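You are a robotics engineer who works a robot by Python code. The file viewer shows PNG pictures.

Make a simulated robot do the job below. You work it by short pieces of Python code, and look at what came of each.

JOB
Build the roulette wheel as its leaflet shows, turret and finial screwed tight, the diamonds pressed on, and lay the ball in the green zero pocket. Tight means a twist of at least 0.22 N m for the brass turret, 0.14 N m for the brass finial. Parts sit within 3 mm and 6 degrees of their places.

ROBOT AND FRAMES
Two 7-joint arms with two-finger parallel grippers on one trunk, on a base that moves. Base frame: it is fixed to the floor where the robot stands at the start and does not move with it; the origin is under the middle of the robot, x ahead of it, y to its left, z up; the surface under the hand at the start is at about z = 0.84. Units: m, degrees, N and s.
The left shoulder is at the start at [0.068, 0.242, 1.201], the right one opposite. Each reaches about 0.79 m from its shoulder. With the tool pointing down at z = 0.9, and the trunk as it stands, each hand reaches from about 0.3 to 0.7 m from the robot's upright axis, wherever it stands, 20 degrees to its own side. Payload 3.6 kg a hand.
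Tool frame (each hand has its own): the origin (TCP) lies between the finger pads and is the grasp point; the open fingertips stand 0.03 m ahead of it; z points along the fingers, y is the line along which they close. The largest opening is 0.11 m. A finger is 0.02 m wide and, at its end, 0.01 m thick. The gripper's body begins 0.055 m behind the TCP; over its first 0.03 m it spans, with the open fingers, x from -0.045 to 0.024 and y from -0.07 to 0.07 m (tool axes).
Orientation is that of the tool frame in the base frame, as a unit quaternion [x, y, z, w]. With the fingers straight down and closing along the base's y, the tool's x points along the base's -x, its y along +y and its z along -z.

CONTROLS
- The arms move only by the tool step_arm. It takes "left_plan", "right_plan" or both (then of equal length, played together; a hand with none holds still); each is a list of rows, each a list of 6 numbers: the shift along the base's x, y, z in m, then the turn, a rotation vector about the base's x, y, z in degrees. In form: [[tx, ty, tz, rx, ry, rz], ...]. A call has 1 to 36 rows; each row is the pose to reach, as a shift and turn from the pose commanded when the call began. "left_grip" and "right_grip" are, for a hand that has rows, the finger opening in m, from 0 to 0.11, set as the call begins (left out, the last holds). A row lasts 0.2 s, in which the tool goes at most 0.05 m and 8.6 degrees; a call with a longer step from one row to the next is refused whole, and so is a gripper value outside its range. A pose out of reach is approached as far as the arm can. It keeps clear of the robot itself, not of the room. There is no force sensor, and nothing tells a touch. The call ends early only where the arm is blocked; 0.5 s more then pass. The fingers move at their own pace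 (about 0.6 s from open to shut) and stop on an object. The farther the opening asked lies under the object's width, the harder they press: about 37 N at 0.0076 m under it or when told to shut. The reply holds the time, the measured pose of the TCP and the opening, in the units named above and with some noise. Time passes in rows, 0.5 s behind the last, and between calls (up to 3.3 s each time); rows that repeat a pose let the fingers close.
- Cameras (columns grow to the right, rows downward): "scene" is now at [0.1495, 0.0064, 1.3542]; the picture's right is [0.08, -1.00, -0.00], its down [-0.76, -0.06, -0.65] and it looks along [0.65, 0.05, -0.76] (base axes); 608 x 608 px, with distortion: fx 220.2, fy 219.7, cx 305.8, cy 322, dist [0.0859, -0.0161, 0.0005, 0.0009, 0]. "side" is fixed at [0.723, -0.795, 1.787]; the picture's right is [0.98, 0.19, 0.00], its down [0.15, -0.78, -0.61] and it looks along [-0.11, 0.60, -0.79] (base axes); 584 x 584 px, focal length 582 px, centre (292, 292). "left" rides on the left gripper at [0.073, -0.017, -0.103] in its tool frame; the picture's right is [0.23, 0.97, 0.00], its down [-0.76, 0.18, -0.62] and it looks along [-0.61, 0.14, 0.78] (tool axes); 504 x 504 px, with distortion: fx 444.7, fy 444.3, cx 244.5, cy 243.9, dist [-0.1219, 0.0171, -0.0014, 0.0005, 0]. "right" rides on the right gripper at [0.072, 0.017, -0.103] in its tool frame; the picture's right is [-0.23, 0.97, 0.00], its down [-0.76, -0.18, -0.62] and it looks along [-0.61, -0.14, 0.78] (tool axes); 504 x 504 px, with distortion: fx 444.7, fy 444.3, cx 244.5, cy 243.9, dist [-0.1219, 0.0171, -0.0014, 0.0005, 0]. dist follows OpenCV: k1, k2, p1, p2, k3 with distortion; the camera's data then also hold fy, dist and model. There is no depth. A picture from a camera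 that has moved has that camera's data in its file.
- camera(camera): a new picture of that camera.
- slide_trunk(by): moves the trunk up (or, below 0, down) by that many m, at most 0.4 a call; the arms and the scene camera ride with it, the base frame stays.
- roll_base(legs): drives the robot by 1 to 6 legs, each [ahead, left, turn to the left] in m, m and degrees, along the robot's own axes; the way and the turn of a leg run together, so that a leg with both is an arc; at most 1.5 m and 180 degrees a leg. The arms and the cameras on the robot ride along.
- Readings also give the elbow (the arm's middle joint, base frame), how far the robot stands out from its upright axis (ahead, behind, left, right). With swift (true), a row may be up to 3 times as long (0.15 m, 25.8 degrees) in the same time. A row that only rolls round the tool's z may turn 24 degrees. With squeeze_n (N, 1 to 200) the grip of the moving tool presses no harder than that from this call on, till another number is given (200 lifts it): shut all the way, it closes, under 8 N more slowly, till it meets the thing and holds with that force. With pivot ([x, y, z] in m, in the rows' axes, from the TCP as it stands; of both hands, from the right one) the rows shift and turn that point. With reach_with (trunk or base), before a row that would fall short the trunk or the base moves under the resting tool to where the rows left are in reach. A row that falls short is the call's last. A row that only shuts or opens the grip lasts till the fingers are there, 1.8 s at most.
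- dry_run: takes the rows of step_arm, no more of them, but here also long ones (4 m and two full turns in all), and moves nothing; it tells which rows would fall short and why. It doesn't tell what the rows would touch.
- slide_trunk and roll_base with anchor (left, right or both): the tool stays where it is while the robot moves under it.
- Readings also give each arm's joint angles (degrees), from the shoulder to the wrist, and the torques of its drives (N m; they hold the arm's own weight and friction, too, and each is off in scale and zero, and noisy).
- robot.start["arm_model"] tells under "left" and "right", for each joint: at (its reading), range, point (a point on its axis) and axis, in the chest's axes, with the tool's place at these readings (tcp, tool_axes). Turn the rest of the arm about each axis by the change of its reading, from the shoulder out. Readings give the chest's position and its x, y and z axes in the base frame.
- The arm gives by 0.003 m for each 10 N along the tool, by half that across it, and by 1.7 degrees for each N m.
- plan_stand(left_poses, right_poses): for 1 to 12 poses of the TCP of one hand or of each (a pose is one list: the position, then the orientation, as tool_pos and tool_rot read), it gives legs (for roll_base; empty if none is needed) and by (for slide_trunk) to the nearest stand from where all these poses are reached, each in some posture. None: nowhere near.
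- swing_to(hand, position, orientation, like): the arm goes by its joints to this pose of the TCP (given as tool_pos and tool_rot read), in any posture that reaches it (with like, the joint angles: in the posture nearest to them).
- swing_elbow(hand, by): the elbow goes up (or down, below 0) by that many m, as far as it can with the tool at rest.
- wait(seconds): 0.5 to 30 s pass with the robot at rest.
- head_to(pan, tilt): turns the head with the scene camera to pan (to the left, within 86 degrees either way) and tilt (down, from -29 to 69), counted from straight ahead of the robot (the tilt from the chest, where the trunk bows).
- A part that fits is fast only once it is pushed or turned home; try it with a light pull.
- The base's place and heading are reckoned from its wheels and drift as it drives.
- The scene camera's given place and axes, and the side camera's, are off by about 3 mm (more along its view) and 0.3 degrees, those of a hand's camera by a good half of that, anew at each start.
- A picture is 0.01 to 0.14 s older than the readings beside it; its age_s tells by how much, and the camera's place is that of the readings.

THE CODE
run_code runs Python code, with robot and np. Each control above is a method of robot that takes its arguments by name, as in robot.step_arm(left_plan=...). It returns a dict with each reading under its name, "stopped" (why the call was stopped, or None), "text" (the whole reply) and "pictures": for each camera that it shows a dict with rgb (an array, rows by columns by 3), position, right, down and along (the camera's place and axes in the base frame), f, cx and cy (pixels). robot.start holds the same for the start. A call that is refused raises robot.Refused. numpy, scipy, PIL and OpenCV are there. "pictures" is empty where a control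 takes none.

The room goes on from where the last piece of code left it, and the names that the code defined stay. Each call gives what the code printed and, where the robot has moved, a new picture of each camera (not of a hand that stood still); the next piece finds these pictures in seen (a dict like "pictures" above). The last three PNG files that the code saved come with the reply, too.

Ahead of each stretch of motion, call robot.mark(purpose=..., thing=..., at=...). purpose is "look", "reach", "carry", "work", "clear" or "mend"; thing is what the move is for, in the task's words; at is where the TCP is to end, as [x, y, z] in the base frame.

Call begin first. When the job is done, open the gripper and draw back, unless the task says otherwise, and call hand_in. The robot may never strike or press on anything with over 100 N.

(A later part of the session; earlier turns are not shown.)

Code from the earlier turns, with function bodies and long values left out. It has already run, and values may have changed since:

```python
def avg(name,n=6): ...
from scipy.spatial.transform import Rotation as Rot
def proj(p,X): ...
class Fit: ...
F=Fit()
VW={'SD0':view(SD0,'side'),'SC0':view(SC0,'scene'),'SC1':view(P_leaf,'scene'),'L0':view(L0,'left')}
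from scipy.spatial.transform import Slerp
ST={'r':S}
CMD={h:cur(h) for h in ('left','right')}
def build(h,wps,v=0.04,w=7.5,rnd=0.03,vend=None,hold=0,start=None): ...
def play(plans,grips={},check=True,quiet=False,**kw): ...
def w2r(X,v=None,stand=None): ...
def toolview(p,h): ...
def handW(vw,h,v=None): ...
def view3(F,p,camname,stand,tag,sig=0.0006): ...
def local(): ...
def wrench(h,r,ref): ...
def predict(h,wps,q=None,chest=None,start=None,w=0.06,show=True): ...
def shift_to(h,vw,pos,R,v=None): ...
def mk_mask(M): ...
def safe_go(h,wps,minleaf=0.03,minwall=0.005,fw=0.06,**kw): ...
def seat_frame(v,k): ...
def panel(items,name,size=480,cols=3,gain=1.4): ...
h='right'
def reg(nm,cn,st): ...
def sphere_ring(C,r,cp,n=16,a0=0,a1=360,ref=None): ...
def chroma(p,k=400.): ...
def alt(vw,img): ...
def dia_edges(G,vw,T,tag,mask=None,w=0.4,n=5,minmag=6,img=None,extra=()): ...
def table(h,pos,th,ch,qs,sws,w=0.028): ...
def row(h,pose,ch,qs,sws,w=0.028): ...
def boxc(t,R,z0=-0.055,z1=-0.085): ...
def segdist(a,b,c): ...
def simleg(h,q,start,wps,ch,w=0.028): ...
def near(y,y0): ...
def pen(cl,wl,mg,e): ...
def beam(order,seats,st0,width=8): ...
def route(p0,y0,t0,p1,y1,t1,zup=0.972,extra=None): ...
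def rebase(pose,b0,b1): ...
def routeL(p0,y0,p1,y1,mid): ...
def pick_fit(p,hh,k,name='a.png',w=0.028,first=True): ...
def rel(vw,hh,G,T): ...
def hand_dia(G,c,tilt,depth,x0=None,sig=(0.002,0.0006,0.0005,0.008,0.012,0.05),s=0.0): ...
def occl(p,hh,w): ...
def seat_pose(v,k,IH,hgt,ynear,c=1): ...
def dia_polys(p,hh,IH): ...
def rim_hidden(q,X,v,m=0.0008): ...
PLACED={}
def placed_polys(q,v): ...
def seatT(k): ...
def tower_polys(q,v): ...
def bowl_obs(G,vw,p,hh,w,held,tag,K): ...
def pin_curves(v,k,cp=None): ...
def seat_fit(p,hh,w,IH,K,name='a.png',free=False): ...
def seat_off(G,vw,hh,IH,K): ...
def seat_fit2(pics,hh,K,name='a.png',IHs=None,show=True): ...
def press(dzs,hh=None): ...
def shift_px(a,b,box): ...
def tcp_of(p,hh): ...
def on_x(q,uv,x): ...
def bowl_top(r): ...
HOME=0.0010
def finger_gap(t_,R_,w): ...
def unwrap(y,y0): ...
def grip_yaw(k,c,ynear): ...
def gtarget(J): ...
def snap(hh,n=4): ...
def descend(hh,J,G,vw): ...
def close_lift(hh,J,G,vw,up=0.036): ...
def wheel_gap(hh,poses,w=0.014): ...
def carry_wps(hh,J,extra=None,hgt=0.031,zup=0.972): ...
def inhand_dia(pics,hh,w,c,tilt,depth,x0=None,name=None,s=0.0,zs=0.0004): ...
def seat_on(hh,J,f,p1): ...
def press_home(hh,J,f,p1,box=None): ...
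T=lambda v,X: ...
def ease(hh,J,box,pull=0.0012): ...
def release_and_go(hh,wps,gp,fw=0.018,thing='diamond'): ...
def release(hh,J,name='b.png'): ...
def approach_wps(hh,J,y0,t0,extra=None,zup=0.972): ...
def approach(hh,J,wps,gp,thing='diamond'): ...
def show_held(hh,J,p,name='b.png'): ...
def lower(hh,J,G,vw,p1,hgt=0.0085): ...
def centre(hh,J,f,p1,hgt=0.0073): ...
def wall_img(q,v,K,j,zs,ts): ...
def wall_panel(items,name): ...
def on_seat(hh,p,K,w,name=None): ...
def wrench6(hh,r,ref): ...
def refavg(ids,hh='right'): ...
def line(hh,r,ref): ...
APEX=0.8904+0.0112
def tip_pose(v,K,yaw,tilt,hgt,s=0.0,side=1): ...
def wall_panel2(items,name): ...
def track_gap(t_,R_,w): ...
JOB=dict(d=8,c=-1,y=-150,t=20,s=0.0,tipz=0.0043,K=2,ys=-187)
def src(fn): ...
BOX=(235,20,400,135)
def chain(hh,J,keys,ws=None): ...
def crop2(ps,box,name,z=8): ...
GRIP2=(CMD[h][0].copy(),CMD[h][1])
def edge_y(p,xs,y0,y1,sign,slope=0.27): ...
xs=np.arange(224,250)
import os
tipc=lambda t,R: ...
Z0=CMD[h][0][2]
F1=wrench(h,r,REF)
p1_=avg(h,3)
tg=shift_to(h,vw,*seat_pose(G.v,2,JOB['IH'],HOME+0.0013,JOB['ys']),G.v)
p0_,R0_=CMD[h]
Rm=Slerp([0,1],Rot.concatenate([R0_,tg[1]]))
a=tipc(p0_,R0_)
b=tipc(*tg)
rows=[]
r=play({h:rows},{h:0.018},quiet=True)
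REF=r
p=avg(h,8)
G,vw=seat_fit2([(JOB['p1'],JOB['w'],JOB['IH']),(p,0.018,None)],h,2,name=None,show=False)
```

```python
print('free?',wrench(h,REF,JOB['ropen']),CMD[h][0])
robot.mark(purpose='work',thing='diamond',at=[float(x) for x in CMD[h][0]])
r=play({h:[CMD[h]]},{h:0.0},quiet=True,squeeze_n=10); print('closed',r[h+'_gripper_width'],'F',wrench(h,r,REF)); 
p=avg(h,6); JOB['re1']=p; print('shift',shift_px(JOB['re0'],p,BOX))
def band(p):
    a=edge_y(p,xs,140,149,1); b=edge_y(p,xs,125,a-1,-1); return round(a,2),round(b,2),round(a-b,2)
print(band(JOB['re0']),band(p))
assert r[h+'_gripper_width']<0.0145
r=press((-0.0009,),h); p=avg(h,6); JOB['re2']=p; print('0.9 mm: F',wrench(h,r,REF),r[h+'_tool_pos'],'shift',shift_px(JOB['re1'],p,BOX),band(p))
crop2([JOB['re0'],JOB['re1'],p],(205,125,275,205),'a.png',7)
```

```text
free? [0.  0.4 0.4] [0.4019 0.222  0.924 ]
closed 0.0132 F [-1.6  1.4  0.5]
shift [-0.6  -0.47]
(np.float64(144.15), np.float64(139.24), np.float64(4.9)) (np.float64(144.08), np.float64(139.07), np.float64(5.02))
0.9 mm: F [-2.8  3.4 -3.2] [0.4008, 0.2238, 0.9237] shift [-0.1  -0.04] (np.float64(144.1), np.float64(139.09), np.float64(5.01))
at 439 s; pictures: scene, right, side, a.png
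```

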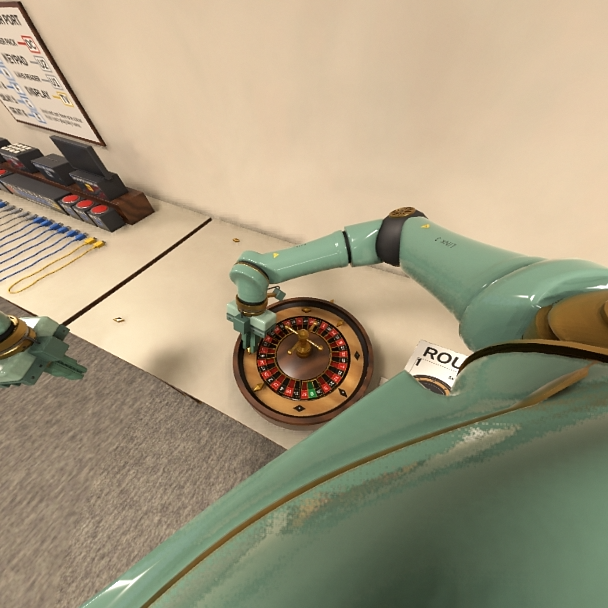

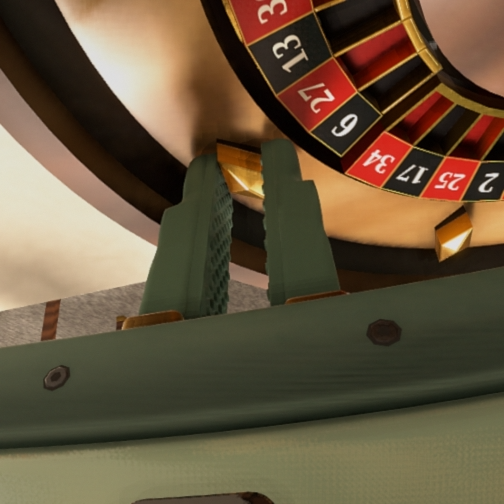

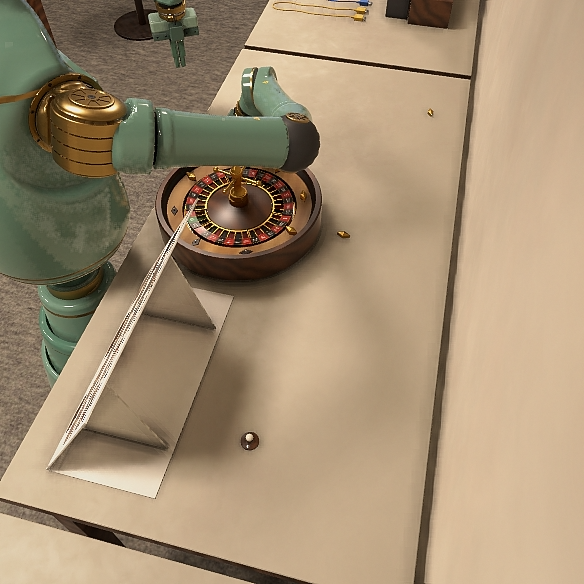

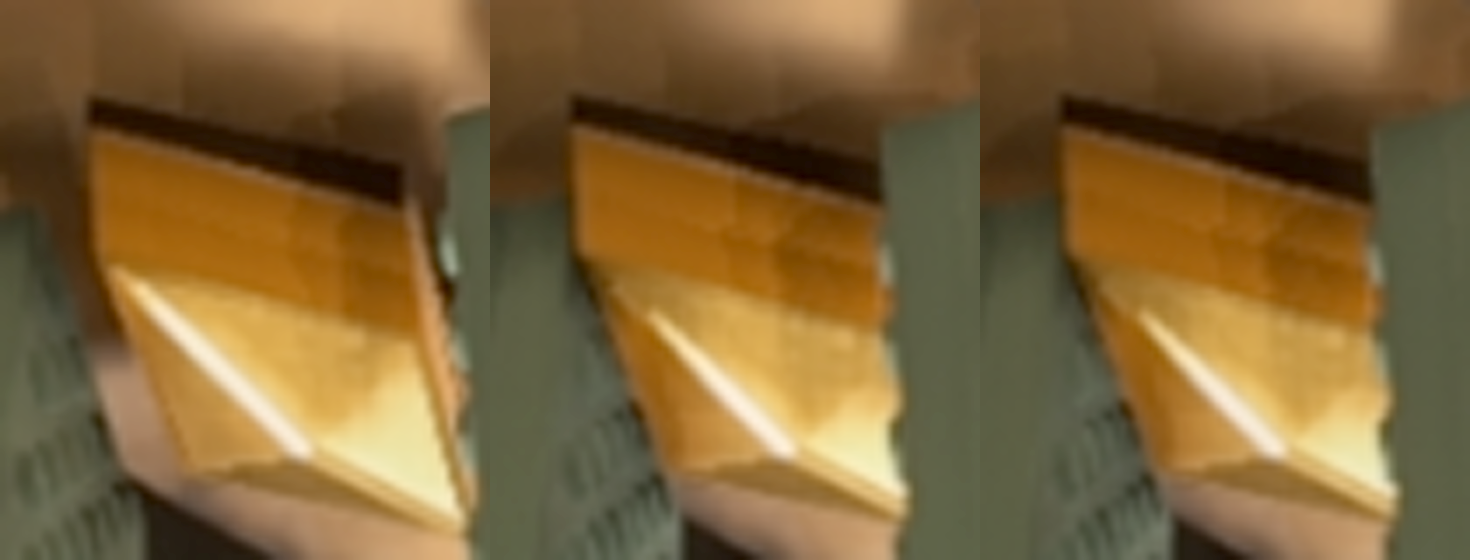

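```python
r=press((-0.001,),h); p=avg(h,6); JOB['re3']=p; print('1.9 mm: F',wrench(h,r,REF),r[h+'_tool_pos'],'shift',shift_px(JOB['re1'],p,BOX),band(p))
crop2([JOB['re1'],JOB['re2'],p],(205,125,275,205),'a.png',7)
```

```text
1.9 mm: F [-3.   3.9 -5.7] [0.4008, 0.2238, 0.9237] shift [-0.17 -0.11] (np.float64(144.1), np.float64(139.1), np.float64(5.0))
at 439 s; pictures: scene, side, a.png
```

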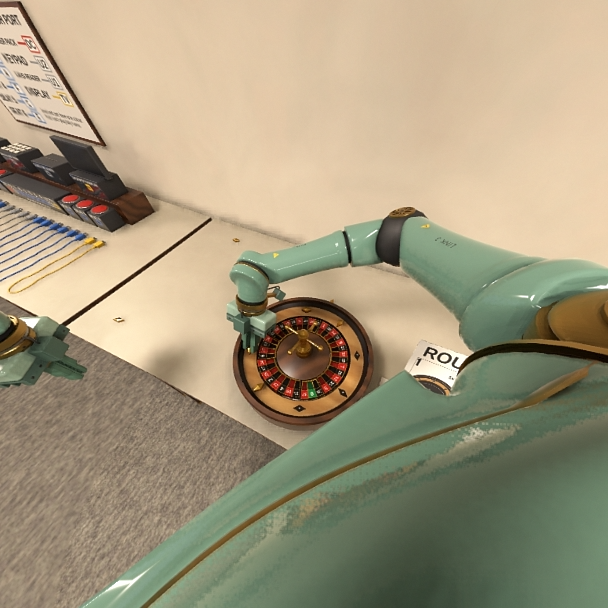

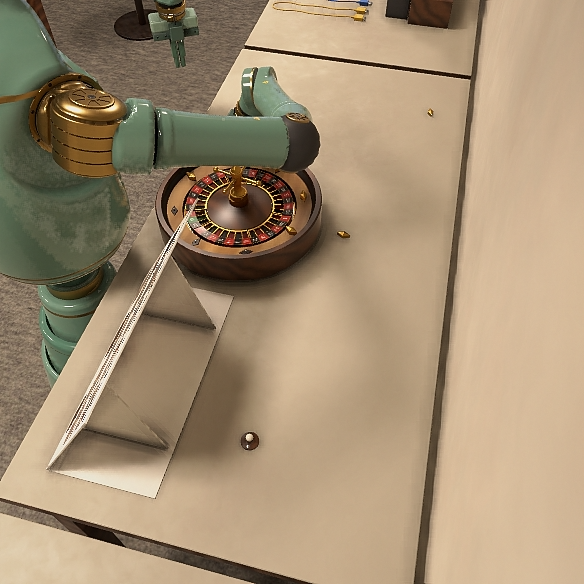

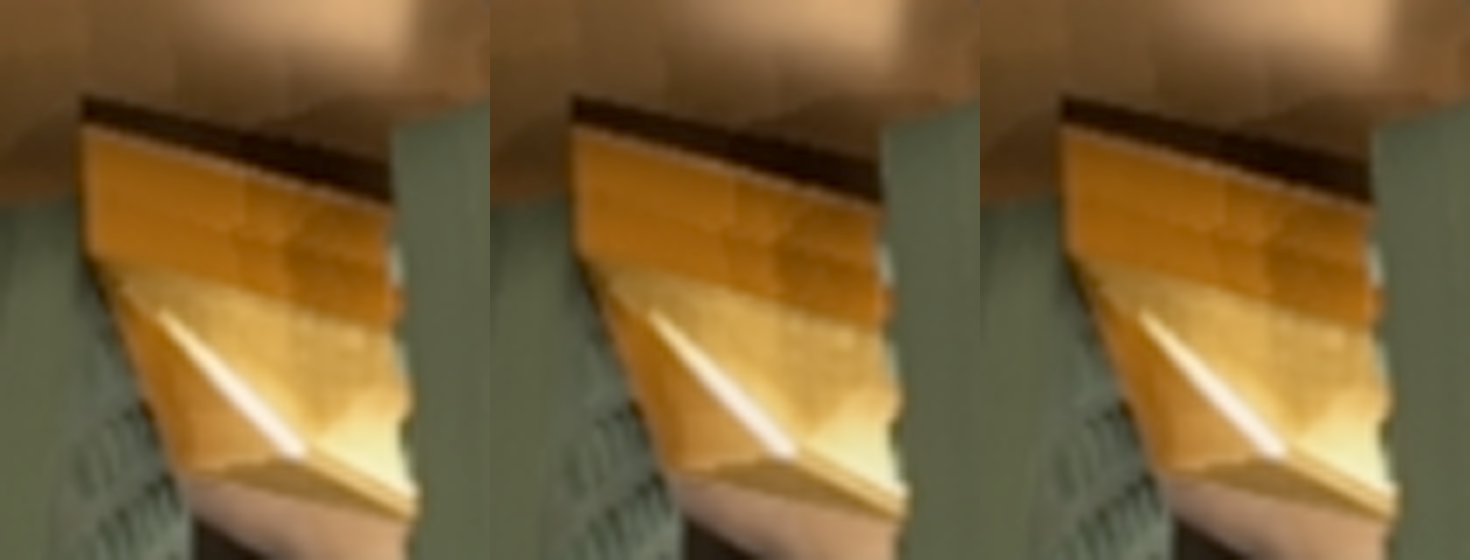

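```python
robot.mark(purpose='clear',thing='diamond',at=[float(x) for x in CMD[h][0]])
r=play({h:[CMD[h]]},{h:0.0175},quiet=True,squeeze_n=200); print('F',wrench(h,r,REF),r[h+'_tool_pos'],r[h+'_gripper_width'])
p=avg(h,8); JOB['re4']=p; PLACED[2]=8
for k,w,I in (('zero2',JOB['w'],JOB['IH']),('pull3',JOB['w'],JOB['IH']),('open',0.0165,None),('re0',0.018,None),('re1',0.0132,JOB['IH']),('re3',0.0132,JOB['IH']),('re4',0.0175,None)):
    G,vw=seat_fit2([(JOB['p1'],JOB['w'],JOB['IH']),(JOB[k],w,I)],h,2,name=None,show=False); print(k,end=' '); seat_off(G,vw,h,JOB['IH'],2)
crop2([JOB['re0'],JOB['re3'],p],(205,125,275,205),'a.png',7)
```

```text
F [-0.3  0.2 -0.8] [0.4021, 0.2237, 0.9256] 0.0169
zero2 foot from seat mm [0.19 0.08 1.34] (toward camera 0.18, across -0.10) yaw 0.07 lean [ 0.04 -0.11]
pull3 foot from seat mm [0.24 0.11 2.65] (toward camera 0.23, across -0.14) yaw -0.01 lean [-0.19  0.07]
open foot from seat mm [-0.47  1.36  3.62] (toward camera -0.64, across -1.29) yaw 0.18 lean [ 0.03 -0.38]
re0 foot from seat mm [ 0.38 -0.1   1.15] (toward camera 0.39, across 0.06) yaw 0.37 lean [ 0.03 -0.2 ]
re1 foot from seat mm [-0.02 -0.26  0.95] (toward camera 0.01, across 0.27) yaw 0.31 lean [ 0.09 -0.22]
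re3 foot from seat mm [-0.23 -0.29  0.9 ] (toward camera -0.19, across 0.32) yaw 0.26 lean [ 0.11 -0.2 ]
re4 foot from seat mm [ 0.38 -0.13  2.88] (toward camera 0.40, across 0.08) yaw 0.32 lean [ 0.02 -0.2 ]
at 440 s; pictures: scene, right, side, a.png
```

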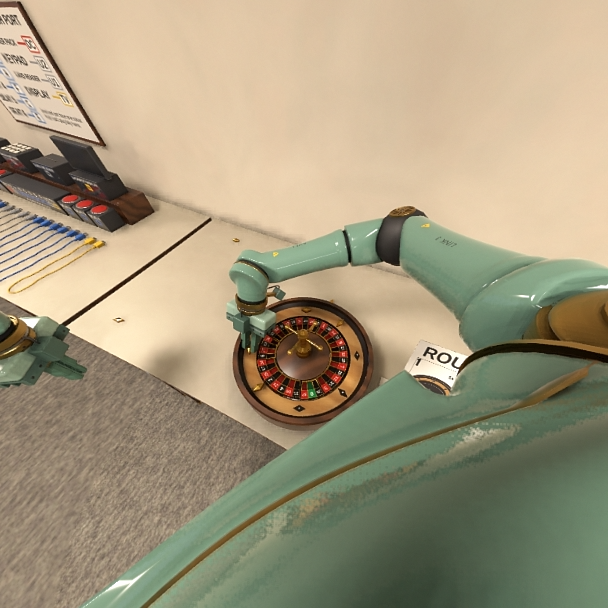

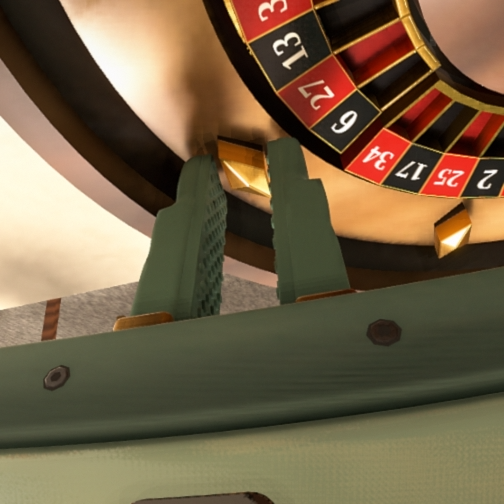

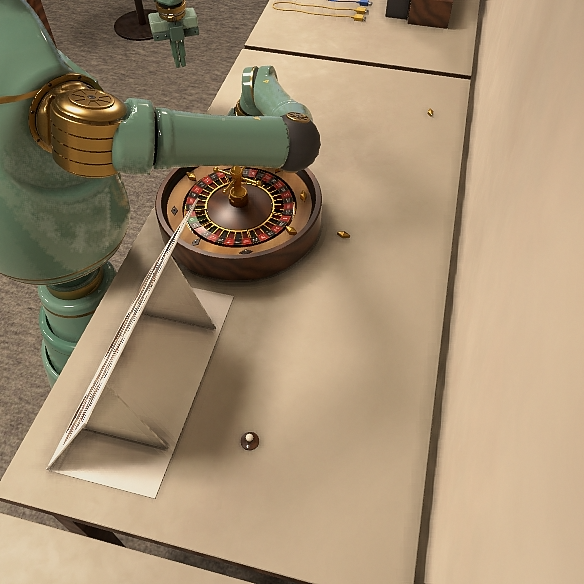

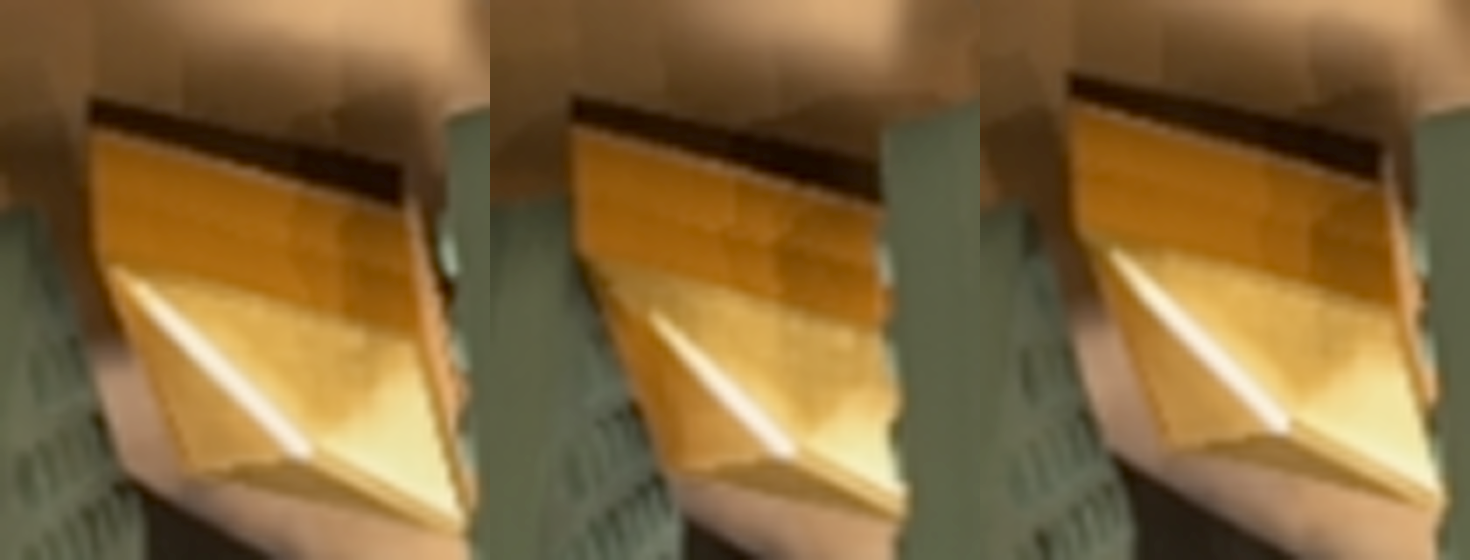

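```python
FAST={2:38}
def tip_wps(hh,K,yaw,tilt=0,hgt=0.008,s=0.002,side=-1,up=0.014,v=None,via=()):
    tp,tR=tip_pose(F.v,K,yaw,tilt,hgt,s=s,side=side); tp=w2r(tp); p0_,R0_=CMD[hh]
    ztip=APEX+up; a=tipc(p0_,R0_); b=tipc(tp,tR); Rm=Slerp([0,1],Rot.concatenate([R0_,tR])); wps=[]
    def at(c,u,sp): R_=Rm(u); return (np.array(c)-R_.apply([0,0,0.03]),R_,sp)
    wps.append(at([a[0],a[1],max(ztip-0.002,a[2]+0.002)],0,0.011))
    pts=[a]+[np.array(x) for x in via]+[b]; L=np.r_[0,np.cumsum([np.linalg.norm((q-p)[:2]) for p,q in zip(pts,pts[1:])])]
    for u in (0.15,0.5,0.85):
        c=np.array([np.interp(u*L[-1],L,[q[j] for q in pts]) for j in range(3)]); c[2]=max(ztip+0.003,b[2]+0.004); wps.append(at(c,u,0.03))
    wps.append((tp,tR,0.012)); return wps
for K,y in ((1,-185),(0,-180),(7,-175)):
    tp,tR=tip_pose(F.v,K,y,0,0.008,s=0.002,side=-1); print(K,wheel_gap(h,[(w2r(tp)-[0,0,0.008],tR)],0.0))
wps=tip_wps(h,1,-185,hgt=0.014); print(wheel_gap(h,build(h,wps),0.0175),len(build(h,wps)))
q,st=predict(h,wps,w=0.0175)
for K,y in ((0,-180),(7,-175)):
    tp,tR=tip_pose(F.v,K,y,0,0.008,s=0.002,side=-1); q,st=predict(h,[(w2r(tp),tR),(w2r(tp)-[0,0,0.025],tR)],q=q,start=st,w=0.002)
```

```text
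1 gap to turret 0.020, to rim 0.014
0 gap to turret 0.036, to rim 0.014
7 gap to turret 0.040, to rim 0.010
gap to turret 0.010, to rim 0.003 8
   [0.402 0.222 0.942] q [  78.   30.  -95.   94. -111.   78.  101.] err 0.000 marg 50 j4 sw -90 leaf 0.068 upper wall 0.247 low 0.15
   [0.416 0.221 0.948] q [  80.   31.  -96.   94. -112.   80.  100.] err 0.000 marg 50 j4 sw -88 leaf 0.073 upper wall 0.244 low 0.16
   [0.45  0.219 0.949] q [  84.   31. -100.   94. -116.   83.   99.] err 0.000 marg 47 j3 sw -85 leaf 0.078 upper wall 0.240 low 0.16
   [0.484 0.217 0.95 ] q [  87.   32. -103.   92. -120.   85.   97.] err 0.000 marg 44 j3 sw -81 leaf 0.085 upper wall 0.238 low 0.16
   [0.498 0.216 0.946] q [  88.   32. -105.   92. -122.   85.   97.] err 0.000 marg 42 j3 sw -80 leaf 0.089 upper wall 0.238 low 0.16
   [0.571 0.135 0.94 ] q [  89.   49. -108.  100. -121.   81.   85.] err 0.000 marg 39 j3 sw -78 leaf 0.091 upper wall 0.201 low 0.16
   [0.571 0.135 0.915] q [  86.   47. -108.   97. -122.   78.   86.] err 0.000 marg 39 j3 sw -77 leaf 0.092 upper wall 0.202 low 0.13
   [0.565 0.026 0.94 ] q [  90.   67. -113.  119. -128.   80.   83.] err 0.000 marg 25 j4 sw -77 leaf 0.094 upper wall 0.191 low 0.14
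   [0.565 0.026 0.915] q [  87.   66. -114.  117. -130.   76.   84.] err 0.000 marg 26 j4 sw -75 leaf 0.097 upper wall 0.192 low 0.13
at 440 s; pictures: none, as the robot has not moved
```

```python
def tip_go(hh,K,wps,w,grip=None):
    robot.mark(purpose='reach',thing='diamond',at=[float(x) for x in wps[-1][0]])
    r=safe_go(hh,wps,fw=max(w,0.002),grip=grip,quiet=True); p=avg(hh,4); return r,p
def tip_down(hh,K,yaw,r0,p,w,tilt=0,s=0.002,side=-1,depth=0.017,target=40):
    G,vw=seat_fit2([(p,w,None)],hh,K,name=None,show=False); tg=shift_to(hh,vw,*tip_pose(G.v,K,yaw,tilt,0.001,s=s,side=side),G.v); p0_,R0_=CMD[hh]; d=tg[0]-p0_
    print('to contact mm',(d*1e3).round(1)); assert np.linalg.norm(d[:2])<0.006 and -0.018<d[2]<-0.003
    robot.mark(purpose='work',thing='diamond',at=[float(x) for x in tg[0]])
    n=max(2,int(round(-d[2]/0.0033))); rows=[(p0_+np.r_[d[:2]*min(1,(k+1)/(n-0.9)),d[2]*(k+1)/n],tg[1]) for k in range(n)]+[(tg[0]-[0,0,depth*k/5],tg[1]) for k in range(1,6)]
    r=play({hh:rows},{hh:0.0},quiet=True); Fv=wrench(hh,r,r0); print('F',Fv,r[hh+'_gripper_width'],r['stopped'])
    if not r['stopped'] and 15<Fv[2]<target-3:
        e=min(0.006,(target+2-Fv[2])/2200); r=press((e/2,e),hh); Fv=wrench(hh,r,r0); print('F',Fv)
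    pp=avg(hh,4); on_seat(hh,pp,K,0.0); FAST[K]=float(Fv[2]); ST['ztouch']=tg[0][2]
    T=lambda v,X:seatT(K)(v,X+[0,0,HOME]); G2,vw2=seat_fit2([(pp,0.0,None)],hh,K,name=None,show=False)
    panel([(vw(G.v),[],seat_frame(G.v,K)[0]+[0,0,0.004],0.024),(vw2(G2.v),[],seat_frame(G2.v,K)[0]+[0,0,0.004],0.024)],'a.png',size=500,gain=1.5); return r
r0,p=tip_go(h,1,wps,0.017)
r=tip_down(h,1,-185,r0,p,0.017)
```

```text
model: leaf 0.065 wall 0.238 low 0.134 margin 42 j3 [  88.   32. -105.   92. -122.   85.   97.]
to contact mm [ -0.6  -2.  -13.1]
F [ 3.  -6.4 38.9] 0.0 None
seat in tool mm [ 2.01 -3.4  41.33] tips over seat 11.28
at 444 s; pictures: scene, right, side, a.png
```

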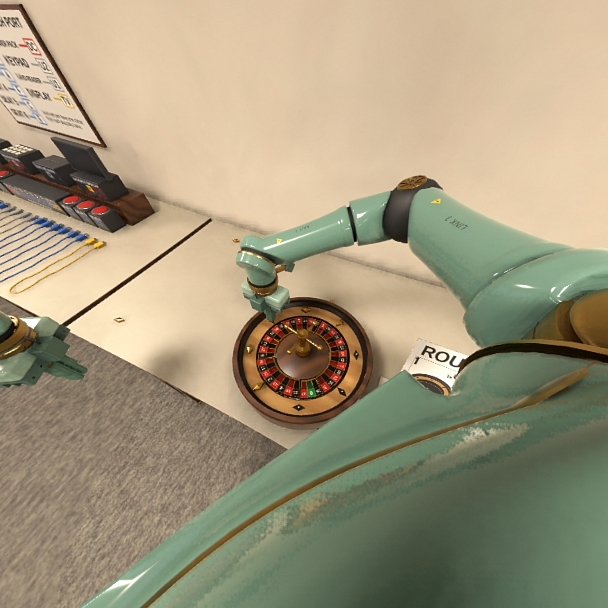

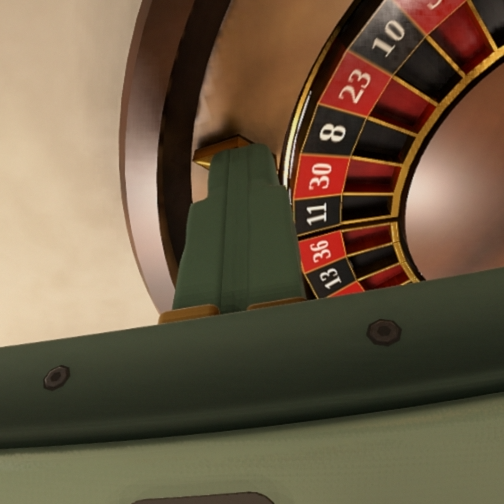

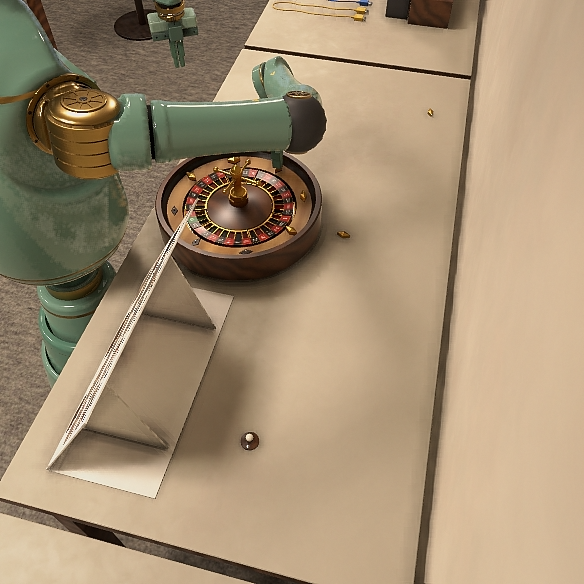

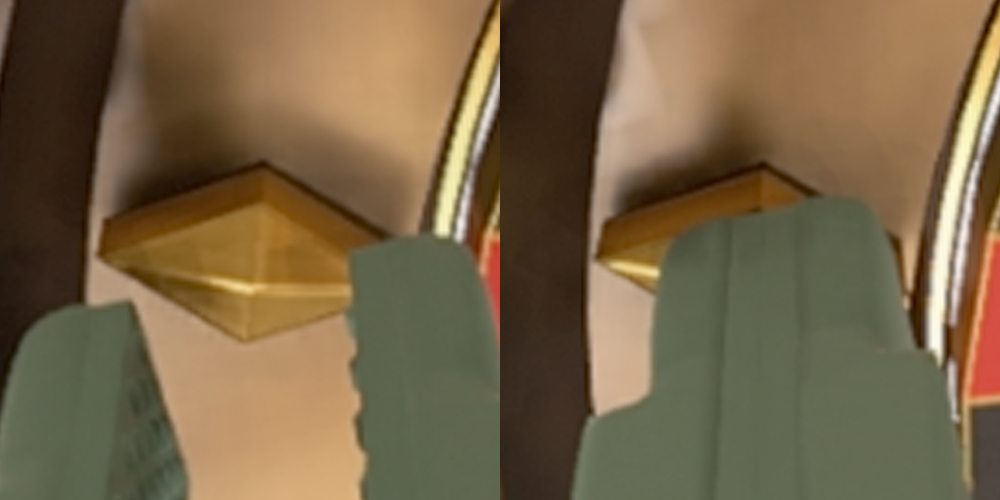

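```python
r0,p=tip_go(h,0,tip_wps(h,0,-180,hgt=0.009,up=0.011),0.0)
r=tip_down(h,0,-180,r0,p,0.0,depth=0.018)
os.replace('a.png','b.png')
assert not r['stopped'] and 30<FAST[0]<55
r0,p=tip_go(h,7,tip_wps(h,7,-175,hgt=0.009,up=0.011),0.0)
r=tip_down(h,7,-175,r0,p,0.0,depth=0.018); print(FAST)
```

```text
model: leaf 0.081 wall 0.204 low 0.135 margin 40 j3 [  88.   48. -107.   98. -121.   82.   84.]
to contact mm [-0.6 -0.8 -8.2]
F [ 3.3 -8.5 42.5] 0.0 None
seat in tool mm [ 2.23 -2.09 40.99] tips over seat 10.96
model: leaf 0.091 wall 0.195 low 0.134 margin 26 j4 [  90.   67. -113.  118. -128.   80.   82.]
to contact mm [-0.4 -1.1 -8.1]
F [ 2.  -4.2 42.2] 0.0 None
seat in tool mm [ 1.68 -2.41 41.32] tips over seat 11.29
{2: 38, 1: 38.9, 0: 42.5, 7: 42.2}
at 452 s; pictures: scene, right, side, b.png, a.png
```

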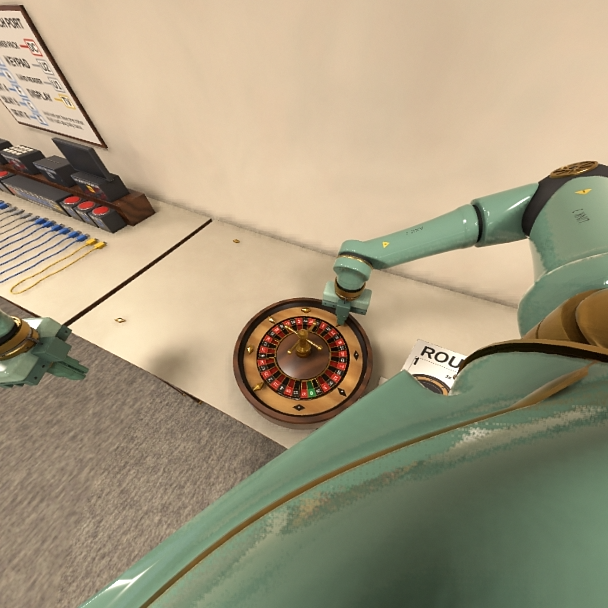

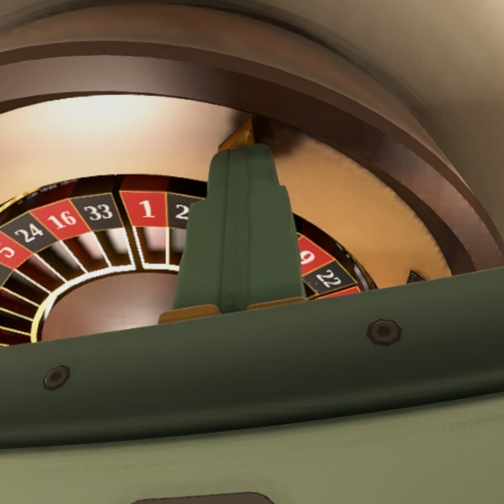

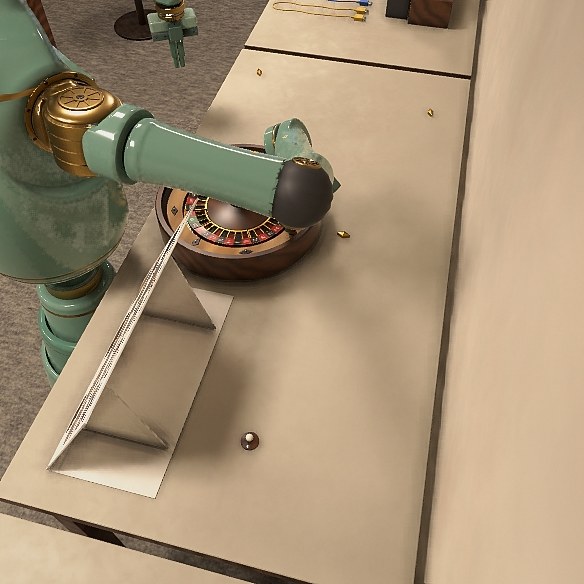

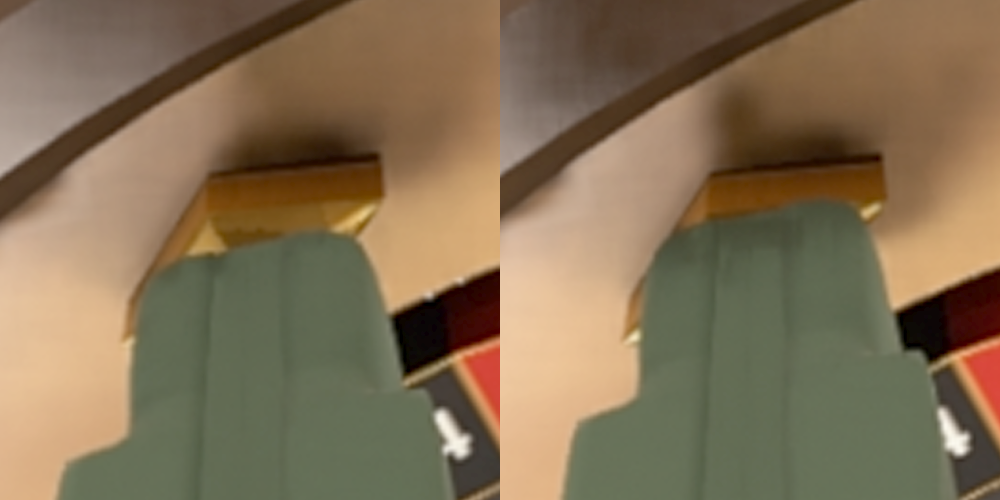

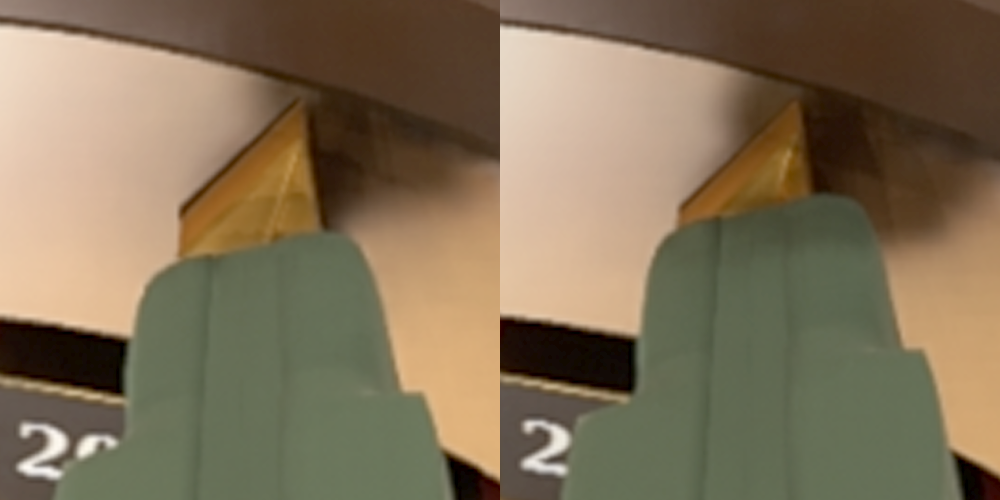

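```python
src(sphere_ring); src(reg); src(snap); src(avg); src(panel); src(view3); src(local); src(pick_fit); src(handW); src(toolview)
X=np.array([0.577,-0.415,0.852]); cand=[]
for k,vw_ in VW.items():
    try: q=vw_(F.v)
    except Exception as e: continue
    d=X-q['position']; z=d@q['along']
    if z>0.03:
        uv=proj(q,X[None])[0]; n=q['rgb'].shape[0]
        if 15<uv[0]<n-15 and 15<uv[1]<n-15 and z/np.linalg.norm(d)>0.7: cand.append((round(float(np.linalg.norm(d)/q['f']*1e3),2),k,uv.round(0),q['position'].round(2)))
for c in sorted(cand,key=lambda c:c[0])[:25]: print(c)
```

```text
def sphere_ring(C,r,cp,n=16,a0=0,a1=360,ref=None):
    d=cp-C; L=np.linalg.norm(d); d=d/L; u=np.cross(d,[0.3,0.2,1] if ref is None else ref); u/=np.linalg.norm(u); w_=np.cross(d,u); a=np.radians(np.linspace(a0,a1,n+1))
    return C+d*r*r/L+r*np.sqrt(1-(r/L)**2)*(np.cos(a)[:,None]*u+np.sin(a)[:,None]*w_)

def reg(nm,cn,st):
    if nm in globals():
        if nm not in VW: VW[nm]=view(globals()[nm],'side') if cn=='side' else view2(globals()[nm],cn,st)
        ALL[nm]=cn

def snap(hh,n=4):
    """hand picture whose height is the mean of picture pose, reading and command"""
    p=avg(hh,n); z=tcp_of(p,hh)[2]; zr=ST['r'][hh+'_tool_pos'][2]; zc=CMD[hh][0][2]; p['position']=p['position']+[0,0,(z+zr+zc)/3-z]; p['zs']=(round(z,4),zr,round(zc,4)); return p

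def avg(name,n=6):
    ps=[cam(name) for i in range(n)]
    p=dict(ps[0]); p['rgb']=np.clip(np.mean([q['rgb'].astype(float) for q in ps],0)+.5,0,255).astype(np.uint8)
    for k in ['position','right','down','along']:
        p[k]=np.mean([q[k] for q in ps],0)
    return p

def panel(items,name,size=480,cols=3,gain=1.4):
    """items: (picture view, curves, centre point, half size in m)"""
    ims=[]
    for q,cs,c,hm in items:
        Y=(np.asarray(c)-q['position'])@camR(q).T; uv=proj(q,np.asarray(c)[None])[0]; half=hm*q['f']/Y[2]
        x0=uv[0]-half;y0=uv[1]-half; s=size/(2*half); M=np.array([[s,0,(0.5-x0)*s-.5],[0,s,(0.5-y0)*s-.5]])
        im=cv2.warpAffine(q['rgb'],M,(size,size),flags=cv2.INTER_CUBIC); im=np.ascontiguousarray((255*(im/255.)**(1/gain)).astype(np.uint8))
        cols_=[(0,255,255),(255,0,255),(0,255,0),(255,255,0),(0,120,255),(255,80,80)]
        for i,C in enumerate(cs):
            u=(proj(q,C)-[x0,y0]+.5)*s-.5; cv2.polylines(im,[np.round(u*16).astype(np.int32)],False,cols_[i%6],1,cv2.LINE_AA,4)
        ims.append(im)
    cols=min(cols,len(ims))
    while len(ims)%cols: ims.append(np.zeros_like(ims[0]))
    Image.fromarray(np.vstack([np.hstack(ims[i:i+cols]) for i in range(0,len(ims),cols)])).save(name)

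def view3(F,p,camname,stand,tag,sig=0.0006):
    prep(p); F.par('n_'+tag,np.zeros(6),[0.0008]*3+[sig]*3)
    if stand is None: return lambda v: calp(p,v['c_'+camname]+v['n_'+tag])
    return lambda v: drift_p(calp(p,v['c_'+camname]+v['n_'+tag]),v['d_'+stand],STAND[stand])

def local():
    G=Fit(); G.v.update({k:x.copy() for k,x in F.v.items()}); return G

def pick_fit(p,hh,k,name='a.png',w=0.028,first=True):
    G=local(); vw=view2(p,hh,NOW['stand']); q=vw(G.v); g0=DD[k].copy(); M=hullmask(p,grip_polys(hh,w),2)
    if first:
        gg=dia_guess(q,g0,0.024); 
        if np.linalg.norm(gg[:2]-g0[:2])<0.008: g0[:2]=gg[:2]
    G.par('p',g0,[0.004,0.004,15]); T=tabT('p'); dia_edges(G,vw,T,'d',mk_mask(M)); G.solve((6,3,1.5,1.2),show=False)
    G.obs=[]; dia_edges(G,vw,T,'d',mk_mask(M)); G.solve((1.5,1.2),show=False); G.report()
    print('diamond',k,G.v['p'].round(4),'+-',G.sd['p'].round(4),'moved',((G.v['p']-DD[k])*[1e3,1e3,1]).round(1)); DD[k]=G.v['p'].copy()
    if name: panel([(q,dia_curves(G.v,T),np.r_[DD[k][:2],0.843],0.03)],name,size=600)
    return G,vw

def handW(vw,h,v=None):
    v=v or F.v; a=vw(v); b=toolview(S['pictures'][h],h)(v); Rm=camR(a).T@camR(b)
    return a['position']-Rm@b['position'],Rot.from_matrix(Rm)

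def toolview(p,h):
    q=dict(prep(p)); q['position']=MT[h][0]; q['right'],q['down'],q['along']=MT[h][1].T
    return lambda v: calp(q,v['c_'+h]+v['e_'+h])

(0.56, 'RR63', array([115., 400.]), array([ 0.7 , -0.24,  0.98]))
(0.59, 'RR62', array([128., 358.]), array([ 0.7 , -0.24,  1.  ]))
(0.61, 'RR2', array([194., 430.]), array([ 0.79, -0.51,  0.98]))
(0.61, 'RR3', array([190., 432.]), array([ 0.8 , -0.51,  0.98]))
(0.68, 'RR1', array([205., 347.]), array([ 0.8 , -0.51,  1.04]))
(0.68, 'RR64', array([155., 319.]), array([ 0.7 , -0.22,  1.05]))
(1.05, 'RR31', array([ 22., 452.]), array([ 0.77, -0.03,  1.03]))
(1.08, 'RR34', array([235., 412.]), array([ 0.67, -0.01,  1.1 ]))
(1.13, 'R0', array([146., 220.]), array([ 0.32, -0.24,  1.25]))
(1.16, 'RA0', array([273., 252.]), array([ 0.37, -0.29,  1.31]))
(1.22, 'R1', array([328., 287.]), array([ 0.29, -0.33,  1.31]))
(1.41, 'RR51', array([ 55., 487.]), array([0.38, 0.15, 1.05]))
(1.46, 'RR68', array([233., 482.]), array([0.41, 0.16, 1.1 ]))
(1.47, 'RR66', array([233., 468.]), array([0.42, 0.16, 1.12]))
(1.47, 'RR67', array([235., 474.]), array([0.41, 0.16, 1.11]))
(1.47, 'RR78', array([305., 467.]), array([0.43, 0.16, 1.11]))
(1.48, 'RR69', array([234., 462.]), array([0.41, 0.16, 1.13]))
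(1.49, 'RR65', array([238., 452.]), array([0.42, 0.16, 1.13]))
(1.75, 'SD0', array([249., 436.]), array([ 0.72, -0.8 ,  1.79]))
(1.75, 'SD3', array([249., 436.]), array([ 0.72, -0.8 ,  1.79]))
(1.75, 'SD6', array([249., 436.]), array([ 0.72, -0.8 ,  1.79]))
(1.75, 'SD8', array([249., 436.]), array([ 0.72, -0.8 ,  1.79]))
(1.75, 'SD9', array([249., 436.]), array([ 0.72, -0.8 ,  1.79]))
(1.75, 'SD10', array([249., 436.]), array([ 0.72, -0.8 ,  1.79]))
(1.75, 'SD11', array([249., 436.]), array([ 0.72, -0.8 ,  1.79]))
at 452 s; pictures: none, as the robot has not moved
```

```python
BV=['RR63','RR62','RR2','RR1','RR64','RR34','R0','R1','SD11']
panel([(VW[k](F.v),[sphere_ring(X,0.0065,VW[k](F.v)['position'])],X-[0,0,0.004],0.028) for k in BV],'a.png',size=440,gain=1.2)
import inspect
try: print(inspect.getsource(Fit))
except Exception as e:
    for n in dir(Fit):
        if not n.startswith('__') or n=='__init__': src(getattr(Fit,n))
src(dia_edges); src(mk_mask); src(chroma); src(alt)
```

```text
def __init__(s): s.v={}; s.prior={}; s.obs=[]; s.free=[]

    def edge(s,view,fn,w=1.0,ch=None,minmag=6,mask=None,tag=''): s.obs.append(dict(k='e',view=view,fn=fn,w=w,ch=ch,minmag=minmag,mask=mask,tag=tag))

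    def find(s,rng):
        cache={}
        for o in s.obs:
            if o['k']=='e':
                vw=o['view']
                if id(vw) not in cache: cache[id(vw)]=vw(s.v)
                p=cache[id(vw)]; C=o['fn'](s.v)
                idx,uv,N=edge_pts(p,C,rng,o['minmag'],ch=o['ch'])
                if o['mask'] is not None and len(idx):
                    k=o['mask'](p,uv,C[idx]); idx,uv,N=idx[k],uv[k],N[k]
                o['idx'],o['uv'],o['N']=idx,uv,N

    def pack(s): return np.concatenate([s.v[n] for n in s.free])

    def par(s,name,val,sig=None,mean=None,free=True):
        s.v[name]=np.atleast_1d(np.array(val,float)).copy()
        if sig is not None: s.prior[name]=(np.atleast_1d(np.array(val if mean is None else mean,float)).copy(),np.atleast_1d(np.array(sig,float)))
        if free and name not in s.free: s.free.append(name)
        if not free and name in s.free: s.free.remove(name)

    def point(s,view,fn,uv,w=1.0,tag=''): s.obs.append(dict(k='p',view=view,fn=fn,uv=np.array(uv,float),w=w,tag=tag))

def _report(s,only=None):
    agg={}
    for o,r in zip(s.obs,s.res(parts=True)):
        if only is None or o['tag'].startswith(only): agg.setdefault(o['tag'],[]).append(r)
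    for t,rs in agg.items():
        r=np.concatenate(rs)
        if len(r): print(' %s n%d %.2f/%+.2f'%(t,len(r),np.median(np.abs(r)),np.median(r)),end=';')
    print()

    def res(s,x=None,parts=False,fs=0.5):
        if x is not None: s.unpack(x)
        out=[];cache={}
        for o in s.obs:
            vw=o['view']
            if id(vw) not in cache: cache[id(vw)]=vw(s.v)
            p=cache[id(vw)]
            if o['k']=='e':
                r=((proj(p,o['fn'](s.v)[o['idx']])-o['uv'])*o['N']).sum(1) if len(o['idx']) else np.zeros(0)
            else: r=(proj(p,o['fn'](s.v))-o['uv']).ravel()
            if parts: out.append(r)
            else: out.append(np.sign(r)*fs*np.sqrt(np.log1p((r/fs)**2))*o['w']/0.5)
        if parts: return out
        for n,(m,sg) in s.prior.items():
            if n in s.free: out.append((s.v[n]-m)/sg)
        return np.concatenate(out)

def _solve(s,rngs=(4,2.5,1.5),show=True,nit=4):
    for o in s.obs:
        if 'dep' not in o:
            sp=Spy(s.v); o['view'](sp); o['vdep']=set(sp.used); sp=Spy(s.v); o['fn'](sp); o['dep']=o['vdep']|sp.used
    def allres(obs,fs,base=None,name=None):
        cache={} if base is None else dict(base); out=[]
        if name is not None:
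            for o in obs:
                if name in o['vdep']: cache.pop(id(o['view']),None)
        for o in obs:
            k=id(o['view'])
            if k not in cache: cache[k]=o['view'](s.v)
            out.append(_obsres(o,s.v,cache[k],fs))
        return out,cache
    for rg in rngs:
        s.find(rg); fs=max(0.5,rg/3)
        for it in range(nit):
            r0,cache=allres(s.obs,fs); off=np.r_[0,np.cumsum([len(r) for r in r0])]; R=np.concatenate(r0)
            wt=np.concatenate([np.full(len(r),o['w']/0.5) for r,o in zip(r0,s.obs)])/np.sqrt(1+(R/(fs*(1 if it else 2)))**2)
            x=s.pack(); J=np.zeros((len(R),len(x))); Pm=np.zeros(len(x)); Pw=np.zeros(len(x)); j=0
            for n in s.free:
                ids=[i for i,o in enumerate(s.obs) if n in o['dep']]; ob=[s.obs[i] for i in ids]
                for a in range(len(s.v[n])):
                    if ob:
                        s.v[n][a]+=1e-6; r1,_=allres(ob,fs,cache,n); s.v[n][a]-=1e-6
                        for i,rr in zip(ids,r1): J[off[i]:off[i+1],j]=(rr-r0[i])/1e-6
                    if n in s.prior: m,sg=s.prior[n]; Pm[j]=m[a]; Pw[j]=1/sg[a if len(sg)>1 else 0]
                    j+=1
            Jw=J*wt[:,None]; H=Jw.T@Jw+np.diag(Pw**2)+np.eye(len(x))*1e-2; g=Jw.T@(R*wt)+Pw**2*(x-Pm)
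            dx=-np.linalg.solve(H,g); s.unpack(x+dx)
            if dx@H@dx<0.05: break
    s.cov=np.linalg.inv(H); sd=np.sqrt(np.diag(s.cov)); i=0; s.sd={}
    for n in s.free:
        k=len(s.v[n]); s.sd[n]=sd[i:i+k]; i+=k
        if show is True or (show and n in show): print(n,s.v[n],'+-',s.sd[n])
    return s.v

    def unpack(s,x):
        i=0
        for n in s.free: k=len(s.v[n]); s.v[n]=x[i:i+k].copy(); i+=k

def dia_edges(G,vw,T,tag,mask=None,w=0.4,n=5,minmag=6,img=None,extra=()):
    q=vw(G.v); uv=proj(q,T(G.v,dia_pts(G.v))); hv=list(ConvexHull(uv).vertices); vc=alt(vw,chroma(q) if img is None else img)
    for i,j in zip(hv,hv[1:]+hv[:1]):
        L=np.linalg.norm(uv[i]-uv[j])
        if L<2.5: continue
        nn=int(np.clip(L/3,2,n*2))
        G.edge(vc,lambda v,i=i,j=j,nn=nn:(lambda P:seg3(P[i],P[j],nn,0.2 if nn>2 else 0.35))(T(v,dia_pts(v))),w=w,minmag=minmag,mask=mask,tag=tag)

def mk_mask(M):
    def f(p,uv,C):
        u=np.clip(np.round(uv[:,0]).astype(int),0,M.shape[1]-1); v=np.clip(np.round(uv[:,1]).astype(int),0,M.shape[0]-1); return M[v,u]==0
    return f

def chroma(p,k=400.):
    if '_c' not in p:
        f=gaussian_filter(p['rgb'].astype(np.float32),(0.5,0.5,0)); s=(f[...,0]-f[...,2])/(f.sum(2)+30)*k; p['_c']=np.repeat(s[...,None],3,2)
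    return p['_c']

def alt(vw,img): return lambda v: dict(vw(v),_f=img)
at 452 s; pictures: a.png
```

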